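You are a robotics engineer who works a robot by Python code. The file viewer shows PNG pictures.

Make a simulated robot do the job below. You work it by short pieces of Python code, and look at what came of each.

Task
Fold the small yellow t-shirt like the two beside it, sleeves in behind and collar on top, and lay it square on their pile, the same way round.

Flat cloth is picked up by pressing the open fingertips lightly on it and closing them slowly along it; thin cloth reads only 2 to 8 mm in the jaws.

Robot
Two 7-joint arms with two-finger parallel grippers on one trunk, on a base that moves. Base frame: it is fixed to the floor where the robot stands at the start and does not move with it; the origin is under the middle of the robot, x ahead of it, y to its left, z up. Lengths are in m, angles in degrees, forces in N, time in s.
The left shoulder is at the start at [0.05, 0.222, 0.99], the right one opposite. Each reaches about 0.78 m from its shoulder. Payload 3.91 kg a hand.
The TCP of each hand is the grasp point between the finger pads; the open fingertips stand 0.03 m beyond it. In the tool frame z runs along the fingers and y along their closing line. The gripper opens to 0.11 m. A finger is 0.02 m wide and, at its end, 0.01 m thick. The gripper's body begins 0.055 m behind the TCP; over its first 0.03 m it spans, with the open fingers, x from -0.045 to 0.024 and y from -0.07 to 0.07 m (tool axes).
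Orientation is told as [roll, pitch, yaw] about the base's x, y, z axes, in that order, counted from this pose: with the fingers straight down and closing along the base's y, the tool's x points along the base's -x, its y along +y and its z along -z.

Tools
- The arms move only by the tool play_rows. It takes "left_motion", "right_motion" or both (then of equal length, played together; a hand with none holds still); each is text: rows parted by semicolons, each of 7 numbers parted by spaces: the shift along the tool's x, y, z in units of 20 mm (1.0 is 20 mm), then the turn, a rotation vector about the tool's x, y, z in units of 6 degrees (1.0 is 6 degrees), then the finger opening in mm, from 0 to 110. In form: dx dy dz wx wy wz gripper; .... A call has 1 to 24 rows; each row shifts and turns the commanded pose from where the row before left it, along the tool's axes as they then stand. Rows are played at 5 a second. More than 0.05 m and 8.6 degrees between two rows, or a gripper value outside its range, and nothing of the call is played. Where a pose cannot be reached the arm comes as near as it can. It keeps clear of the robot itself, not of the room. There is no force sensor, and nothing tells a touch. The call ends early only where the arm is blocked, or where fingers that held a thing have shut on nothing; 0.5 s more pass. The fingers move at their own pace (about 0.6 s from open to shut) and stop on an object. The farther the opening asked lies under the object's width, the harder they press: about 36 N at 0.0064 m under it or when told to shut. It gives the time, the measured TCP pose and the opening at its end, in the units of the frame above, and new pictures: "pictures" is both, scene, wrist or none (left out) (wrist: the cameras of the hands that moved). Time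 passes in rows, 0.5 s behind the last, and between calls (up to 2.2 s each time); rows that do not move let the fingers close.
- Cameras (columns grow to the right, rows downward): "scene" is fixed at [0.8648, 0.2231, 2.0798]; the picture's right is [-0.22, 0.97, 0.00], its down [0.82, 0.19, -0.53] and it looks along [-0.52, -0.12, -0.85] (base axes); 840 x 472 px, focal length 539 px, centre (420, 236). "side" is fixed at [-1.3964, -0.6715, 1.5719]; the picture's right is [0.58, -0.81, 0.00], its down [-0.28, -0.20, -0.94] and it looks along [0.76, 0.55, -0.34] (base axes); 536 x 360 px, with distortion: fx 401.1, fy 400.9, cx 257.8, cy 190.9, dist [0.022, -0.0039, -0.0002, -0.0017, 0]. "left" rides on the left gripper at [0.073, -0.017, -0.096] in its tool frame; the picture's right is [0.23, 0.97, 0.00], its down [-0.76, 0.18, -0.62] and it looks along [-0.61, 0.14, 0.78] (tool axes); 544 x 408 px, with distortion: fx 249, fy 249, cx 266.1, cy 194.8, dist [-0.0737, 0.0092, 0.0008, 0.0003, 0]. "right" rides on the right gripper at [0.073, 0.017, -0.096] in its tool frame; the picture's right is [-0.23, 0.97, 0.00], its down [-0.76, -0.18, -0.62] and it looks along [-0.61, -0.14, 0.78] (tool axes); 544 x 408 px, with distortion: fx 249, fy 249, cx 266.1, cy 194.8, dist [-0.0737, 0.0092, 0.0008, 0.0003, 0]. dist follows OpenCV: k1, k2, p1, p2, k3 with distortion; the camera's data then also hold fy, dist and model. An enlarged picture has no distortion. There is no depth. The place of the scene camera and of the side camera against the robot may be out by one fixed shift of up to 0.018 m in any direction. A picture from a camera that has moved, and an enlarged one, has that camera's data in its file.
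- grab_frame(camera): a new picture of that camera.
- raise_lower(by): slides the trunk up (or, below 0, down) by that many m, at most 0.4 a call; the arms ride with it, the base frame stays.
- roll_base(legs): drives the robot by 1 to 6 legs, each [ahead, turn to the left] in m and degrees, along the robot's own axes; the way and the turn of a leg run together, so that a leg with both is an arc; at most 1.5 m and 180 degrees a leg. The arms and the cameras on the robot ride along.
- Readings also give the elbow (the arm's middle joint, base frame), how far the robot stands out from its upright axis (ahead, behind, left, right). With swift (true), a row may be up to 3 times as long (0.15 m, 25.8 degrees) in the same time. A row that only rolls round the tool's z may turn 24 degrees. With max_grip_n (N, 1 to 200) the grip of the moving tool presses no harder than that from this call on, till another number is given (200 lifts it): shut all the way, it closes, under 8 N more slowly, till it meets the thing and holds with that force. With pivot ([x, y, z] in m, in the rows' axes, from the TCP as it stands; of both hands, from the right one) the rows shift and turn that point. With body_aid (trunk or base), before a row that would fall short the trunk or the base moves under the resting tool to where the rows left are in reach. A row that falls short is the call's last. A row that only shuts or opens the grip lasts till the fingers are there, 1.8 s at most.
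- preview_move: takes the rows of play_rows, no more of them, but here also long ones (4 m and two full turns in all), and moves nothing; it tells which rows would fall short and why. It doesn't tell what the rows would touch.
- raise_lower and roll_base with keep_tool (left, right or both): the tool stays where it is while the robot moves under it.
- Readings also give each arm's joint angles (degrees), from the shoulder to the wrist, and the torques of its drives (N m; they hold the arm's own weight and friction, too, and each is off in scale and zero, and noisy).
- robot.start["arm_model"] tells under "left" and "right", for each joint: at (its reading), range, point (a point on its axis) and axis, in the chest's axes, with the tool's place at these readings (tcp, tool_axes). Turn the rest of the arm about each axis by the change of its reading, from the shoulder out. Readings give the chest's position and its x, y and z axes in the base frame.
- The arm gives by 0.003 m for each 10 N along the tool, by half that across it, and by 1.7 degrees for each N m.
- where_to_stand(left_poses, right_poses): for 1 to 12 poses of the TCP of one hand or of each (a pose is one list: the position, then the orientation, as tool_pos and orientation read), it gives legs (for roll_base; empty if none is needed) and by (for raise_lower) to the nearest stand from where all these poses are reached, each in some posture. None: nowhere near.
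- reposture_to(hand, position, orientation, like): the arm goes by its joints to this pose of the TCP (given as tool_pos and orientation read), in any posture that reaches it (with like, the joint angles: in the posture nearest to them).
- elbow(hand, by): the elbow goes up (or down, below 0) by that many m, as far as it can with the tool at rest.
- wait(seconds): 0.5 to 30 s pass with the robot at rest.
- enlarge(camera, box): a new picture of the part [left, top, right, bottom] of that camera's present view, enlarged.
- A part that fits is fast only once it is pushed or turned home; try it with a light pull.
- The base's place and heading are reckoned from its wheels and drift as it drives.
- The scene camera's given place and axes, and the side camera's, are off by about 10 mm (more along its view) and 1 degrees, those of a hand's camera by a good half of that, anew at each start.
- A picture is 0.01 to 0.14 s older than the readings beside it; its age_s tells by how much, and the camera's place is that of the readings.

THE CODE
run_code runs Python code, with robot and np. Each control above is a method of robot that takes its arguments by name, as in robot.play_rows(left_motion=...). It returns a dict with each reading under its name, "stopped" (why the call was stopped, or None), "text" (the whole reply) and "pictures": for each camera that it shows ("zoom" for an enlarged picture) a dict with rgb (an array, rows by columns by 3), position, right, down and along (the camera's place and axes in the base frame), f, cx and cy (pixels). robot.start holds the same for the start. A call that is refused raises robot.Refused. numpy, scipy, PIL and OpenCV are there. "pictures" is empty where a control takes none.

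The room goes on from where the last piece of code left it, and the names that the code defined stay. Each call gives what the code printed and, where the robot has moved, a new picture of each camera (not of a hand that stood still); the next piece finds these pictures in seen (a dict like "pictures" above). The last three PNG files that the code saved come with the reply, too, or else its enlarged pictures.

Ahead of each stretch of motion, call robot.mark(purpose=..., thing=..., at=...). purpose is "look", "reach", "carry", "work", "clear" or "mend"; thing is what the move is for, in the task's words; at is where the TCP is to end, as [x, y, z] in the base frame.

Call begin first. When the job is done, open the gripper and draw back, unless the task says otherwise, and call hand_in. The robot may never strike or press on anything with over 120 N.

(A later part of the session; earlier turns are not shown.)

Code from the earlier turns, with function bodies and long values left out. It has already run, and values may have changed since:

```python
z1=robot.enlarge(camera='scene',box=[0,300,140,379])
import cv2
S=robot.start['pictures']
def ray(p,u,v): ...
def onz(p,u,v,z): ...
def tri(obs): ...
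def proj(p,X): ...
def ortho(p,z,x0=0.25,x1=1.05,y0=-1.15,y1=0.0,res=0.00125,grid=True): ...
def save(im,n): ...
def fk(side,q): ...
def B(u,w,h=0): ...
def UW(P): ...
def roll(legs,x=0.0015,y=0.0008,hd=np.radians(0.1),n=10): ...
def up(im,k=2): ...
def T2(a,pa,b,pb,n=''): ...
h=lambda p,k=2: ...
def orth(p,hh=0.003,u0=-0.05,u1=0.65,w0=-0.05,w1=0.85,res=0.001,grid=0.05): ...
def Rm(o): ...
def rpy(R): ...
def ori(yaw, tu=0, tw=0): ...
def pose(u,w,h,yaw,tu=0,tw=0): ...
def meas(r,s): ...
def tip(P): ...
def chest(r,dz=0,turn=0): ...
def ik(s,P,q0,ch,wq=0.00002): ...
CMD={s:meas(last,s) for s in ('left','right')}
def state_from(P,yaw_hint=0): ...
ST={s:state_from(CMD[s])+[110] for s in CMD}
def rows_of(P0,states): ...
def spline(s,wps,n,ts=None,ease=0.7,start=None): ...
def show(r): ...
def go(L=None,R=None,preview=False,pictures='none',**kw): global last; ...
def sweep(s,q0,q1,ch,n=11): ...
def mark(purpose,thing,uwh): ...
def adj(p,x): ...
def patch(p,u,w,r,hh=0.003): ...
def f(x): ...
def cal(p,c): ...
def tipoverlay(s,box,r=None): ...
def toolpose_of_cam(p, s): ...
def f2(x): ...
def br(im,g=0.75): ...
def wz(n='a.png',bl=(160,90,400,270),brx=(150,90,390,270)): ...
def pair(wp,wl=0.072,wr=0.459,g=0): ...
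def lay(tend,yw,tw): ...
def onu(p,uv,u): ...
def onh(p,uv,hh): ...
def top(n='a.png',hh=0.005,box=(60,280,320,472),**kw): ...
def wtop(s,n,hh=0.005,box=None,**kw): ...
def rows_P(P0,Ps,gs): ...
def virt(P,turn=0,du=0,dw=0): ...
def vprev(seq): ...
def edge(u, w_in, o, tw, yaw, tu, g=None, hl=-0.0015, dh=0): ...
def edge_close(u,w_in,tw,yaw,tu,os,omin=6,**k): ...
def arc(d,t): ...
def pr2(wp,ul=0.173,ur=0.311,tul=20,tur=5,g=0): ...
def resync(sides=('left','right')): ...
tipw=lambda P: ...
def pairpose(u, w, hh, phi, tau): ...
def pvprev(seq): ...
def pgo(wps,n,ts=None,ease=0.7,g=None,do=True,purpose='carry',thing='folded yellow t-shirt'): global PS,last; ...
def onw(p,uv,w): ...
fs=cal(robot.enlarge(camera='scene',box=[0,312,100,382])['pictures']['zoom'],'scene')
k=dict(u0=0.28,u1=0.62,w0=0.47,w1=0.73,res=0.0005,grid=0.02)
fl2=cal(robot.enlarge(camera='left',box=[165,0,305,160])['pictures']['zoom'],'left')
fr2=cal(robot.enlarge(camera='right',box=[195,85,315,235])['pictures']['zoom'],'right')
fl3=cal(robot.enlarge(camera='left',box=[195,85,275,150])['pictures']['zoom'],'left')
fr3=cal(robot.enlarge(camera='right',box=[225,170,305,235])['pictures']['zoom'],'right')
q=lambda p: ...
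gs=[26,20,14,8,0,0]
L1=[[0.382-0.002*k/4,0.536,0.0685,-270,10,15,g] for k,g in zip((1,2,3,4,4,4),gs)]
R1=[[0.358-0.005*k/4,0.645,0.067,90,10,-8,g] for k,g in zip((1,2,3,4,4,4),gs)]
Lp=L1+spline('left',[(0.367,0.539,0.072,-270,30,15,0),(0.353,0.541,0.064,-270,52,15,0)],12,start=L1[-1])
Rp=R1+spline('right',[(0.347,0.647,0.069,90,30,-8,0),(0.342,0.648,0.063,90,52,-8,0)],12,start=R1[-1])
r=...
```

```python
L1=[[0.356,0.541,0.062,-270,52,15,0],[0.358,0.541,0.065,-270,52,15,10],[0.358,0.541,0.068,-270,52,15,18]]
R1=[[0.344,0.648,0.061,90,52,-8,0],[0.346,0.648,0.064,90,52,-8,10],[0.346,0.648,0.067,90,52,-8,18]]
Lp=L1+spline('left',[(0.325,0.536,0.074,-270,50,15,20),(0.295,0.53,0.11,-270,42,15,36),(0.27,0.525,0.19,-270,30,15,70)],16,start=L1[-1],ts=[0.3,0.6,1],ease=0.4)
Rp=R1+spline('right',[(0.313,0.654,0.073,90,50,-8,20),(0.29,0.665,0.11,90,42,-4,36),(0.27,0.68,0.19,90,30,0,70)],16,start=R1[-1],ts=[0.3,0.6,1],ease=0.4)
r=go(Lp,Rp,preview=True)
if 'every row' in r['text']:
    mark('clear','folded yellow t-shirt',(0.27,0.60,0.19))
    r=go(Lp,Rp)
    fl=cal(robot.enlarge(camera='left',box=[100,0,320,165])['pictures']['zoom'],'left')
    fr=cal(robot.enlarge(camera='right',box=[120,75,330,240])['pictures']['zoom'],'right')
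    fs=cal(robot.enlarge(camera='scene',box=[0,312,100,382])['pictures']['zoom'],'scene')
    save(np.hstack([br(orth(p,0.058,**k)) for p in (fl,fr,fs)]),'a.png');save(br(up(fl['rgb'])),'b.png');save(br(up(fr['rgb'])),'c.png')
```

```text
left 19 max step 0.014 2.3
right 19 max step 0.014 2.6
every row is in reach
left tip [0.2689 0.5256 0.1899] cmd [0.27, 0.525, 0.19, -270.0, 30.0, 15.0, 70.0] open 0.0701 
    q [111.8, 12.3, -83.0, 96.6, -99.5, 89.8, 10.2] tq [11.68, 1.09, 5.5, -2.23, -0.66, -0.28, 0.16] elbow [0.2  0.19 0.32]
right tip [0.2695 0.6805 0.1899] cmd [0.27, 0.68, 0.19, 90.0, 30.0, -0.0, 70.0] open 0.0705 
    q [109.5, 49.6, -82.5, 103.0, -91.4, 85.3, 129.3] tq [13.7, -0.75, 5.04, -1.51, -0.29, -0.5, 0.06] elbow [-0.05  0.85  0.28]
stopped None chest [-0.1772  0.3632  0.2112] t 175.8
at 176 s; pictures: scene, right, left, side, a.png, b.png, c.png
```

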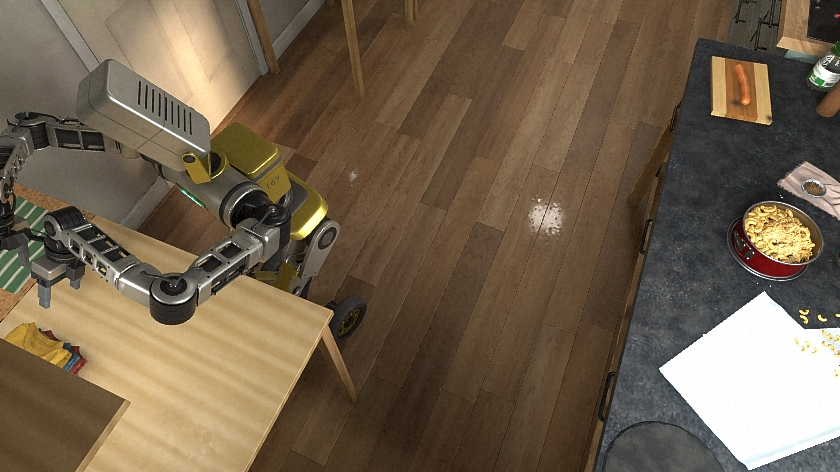

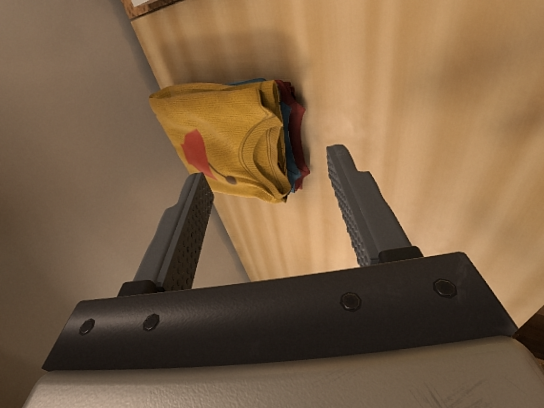

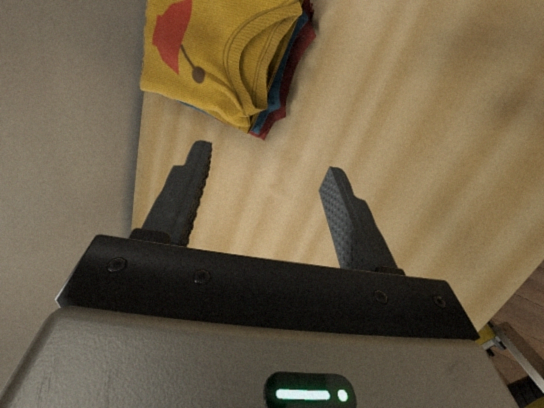

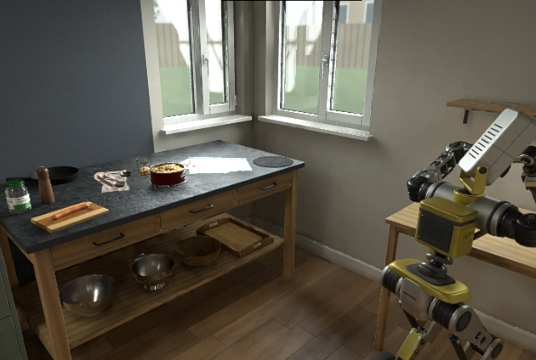

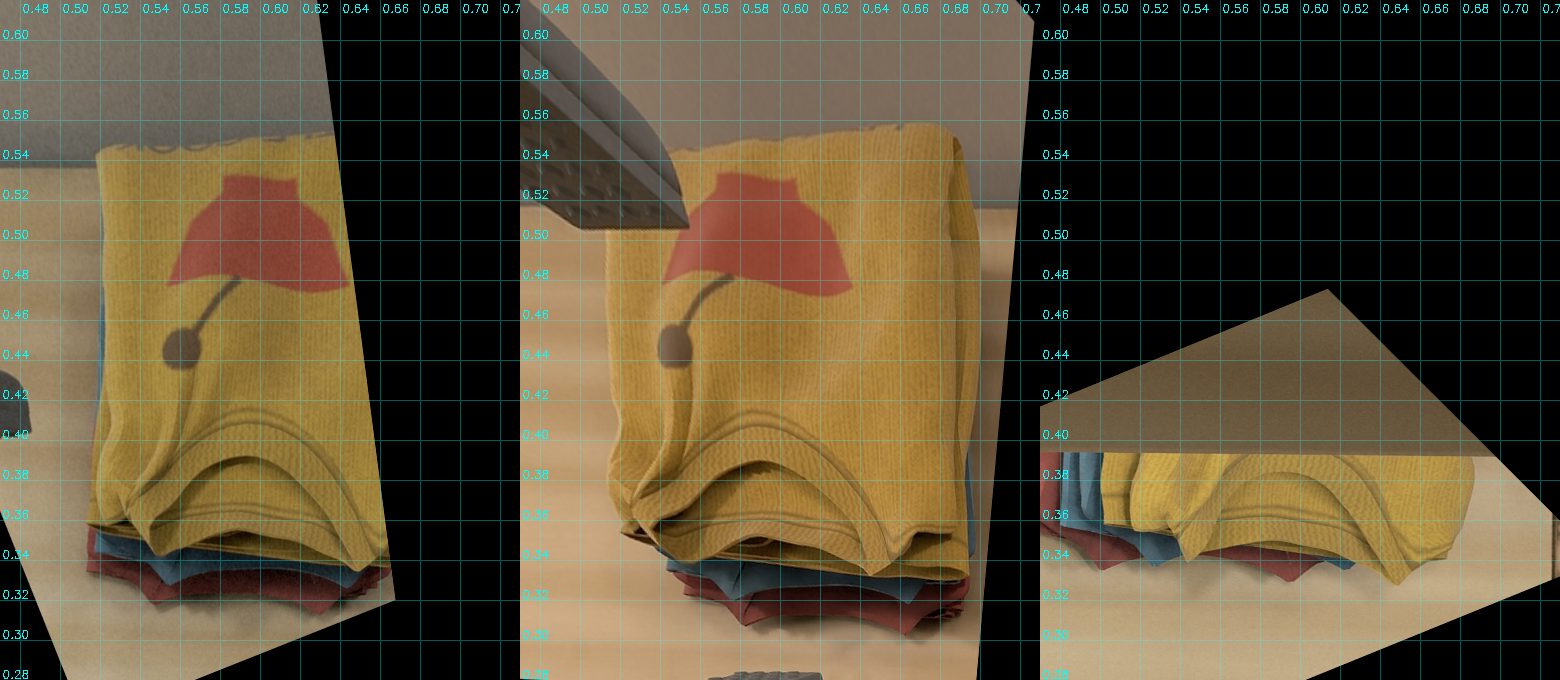

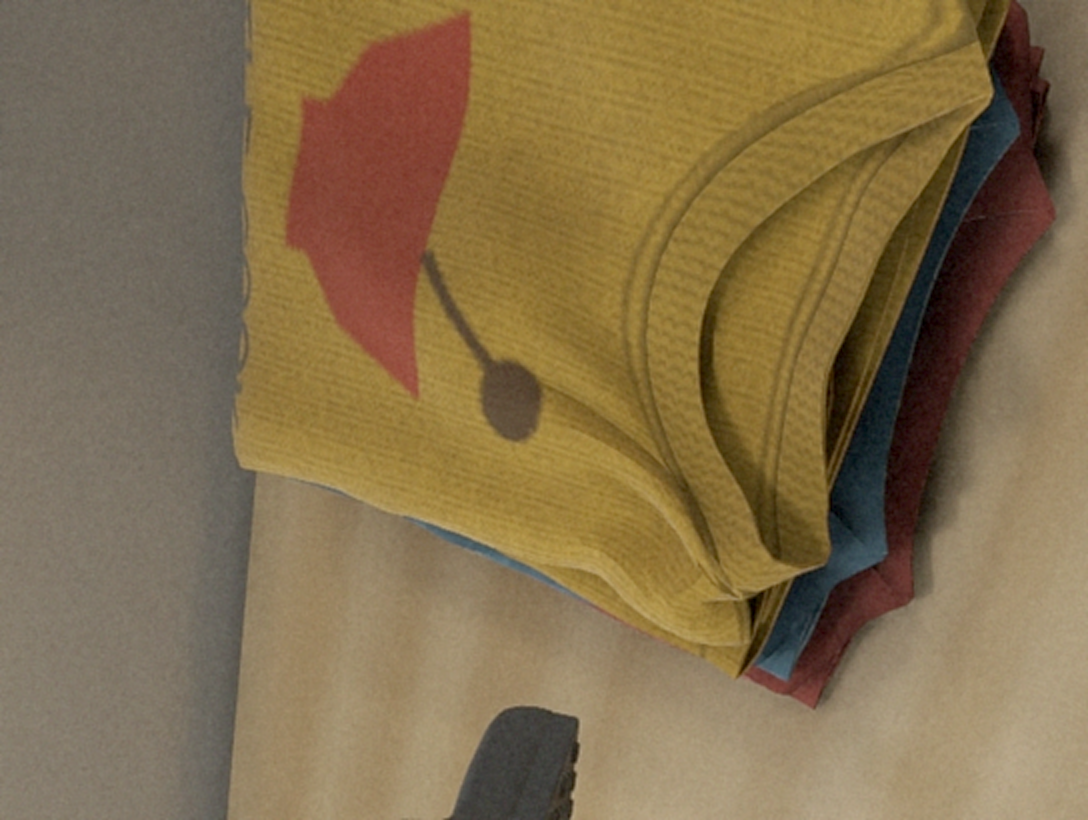

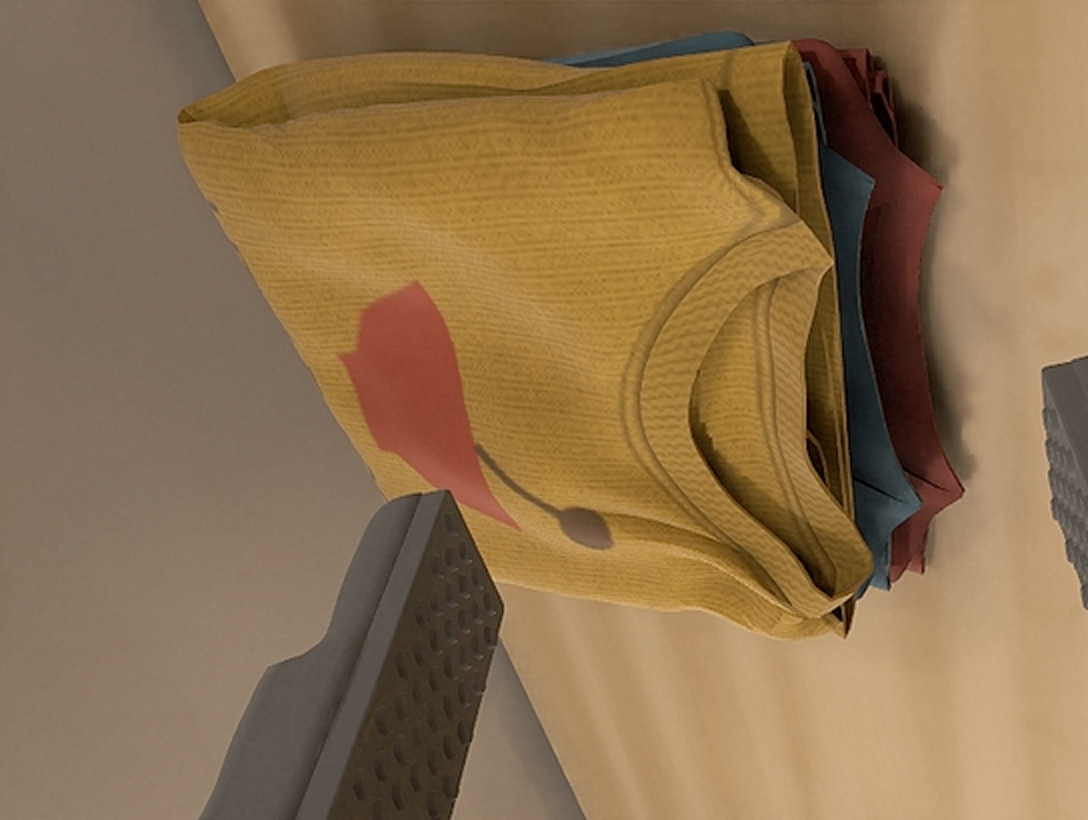

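```python
T2(fl,h((990,100)),fr,h((832,262)),'collar tip R')
T2(fl,h((468,12)),fr,h((417,281)),'pot R')
T2(fl,h((416,398)),fr,h((520,529)),'pot L')
T2(fl,h((512,400)),fr,h((585,527)),'spoon')
T2(fl,h((738,678)),fr,h((846,637)),'hem corner L')
T2(fl,h((886,553)),fr,h((921,505)),'blue neck L')
n1=robot.enlarge(camera='scene',box=[0,300,140,379])['pictures']['zoom']
save(br(np.vstack([z1['pictures']['zoom']['rgb'],n1['rgb']])),'a.png')
now=robot.grab_frame(camera='scene')['pictures']['scene']['rgb']
d=cv2.GaussianBlur(np.abs(now.astype('f4')-S['scene']['rgb'].astype('f4')).mean(2),(5,5),0)
save(np.clip(d*5,0,255).astype('u1'),'b.png')
```

```text
collar tip R [0.332 0.646 0.061] [0.0012, 0.0012]
pot R [0.466 0.641 0.068] [0.0015, 0.0015]
pot L [0.463 0.554 0.072] [0.0013, 0.0013]
spoon [0.431 0.561 0.073] [0.0011, 0.0011]
hem corner L [0.361 0.511 0.05 ] [0.0013, 0.0013]
blue neck L [0.337 0.553 0.03 ] [0.0015, 0.0015]
at 176 s; pictures: a.png, b.png
```

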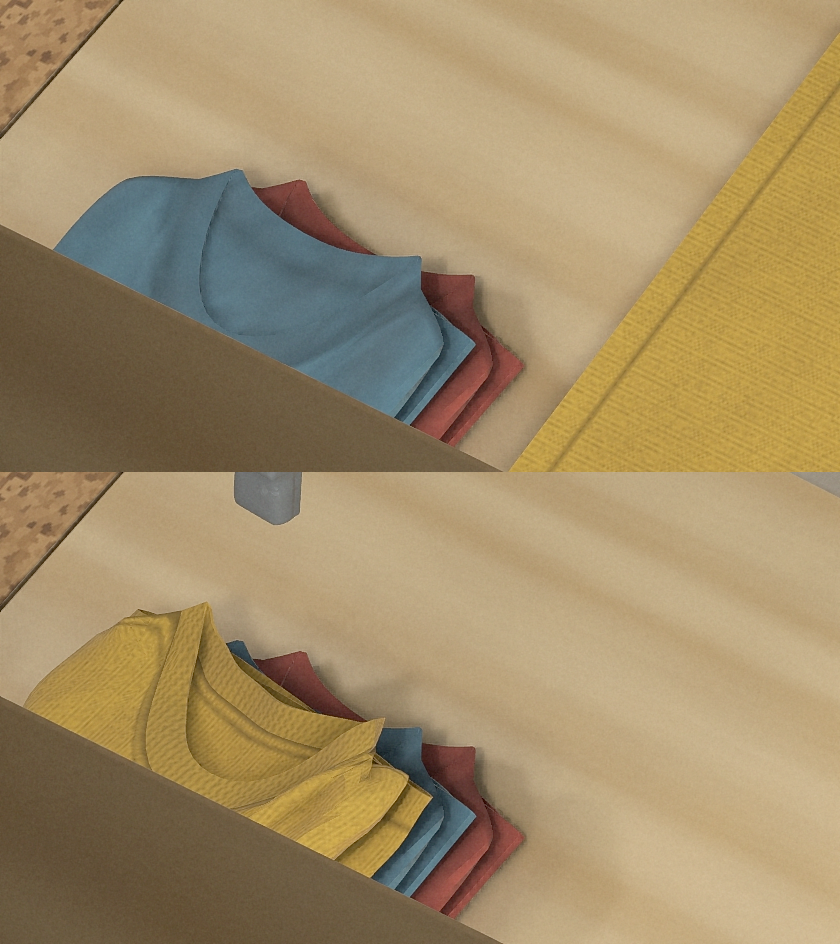

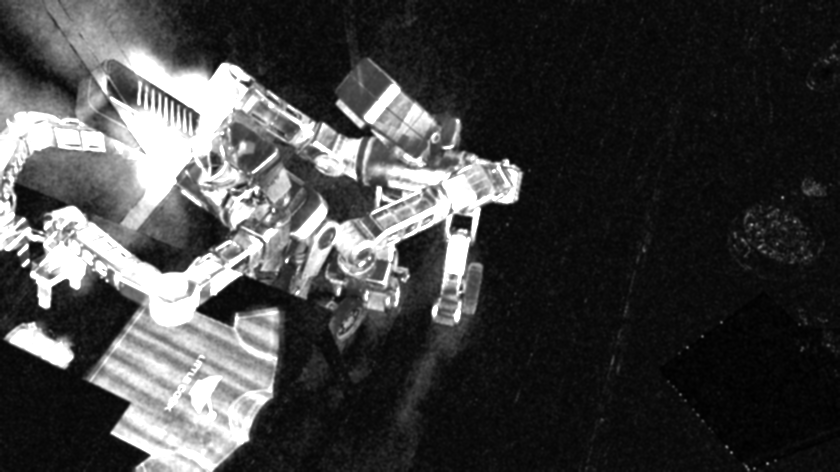

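Request:
hand_in()

```text
Handed in.
```

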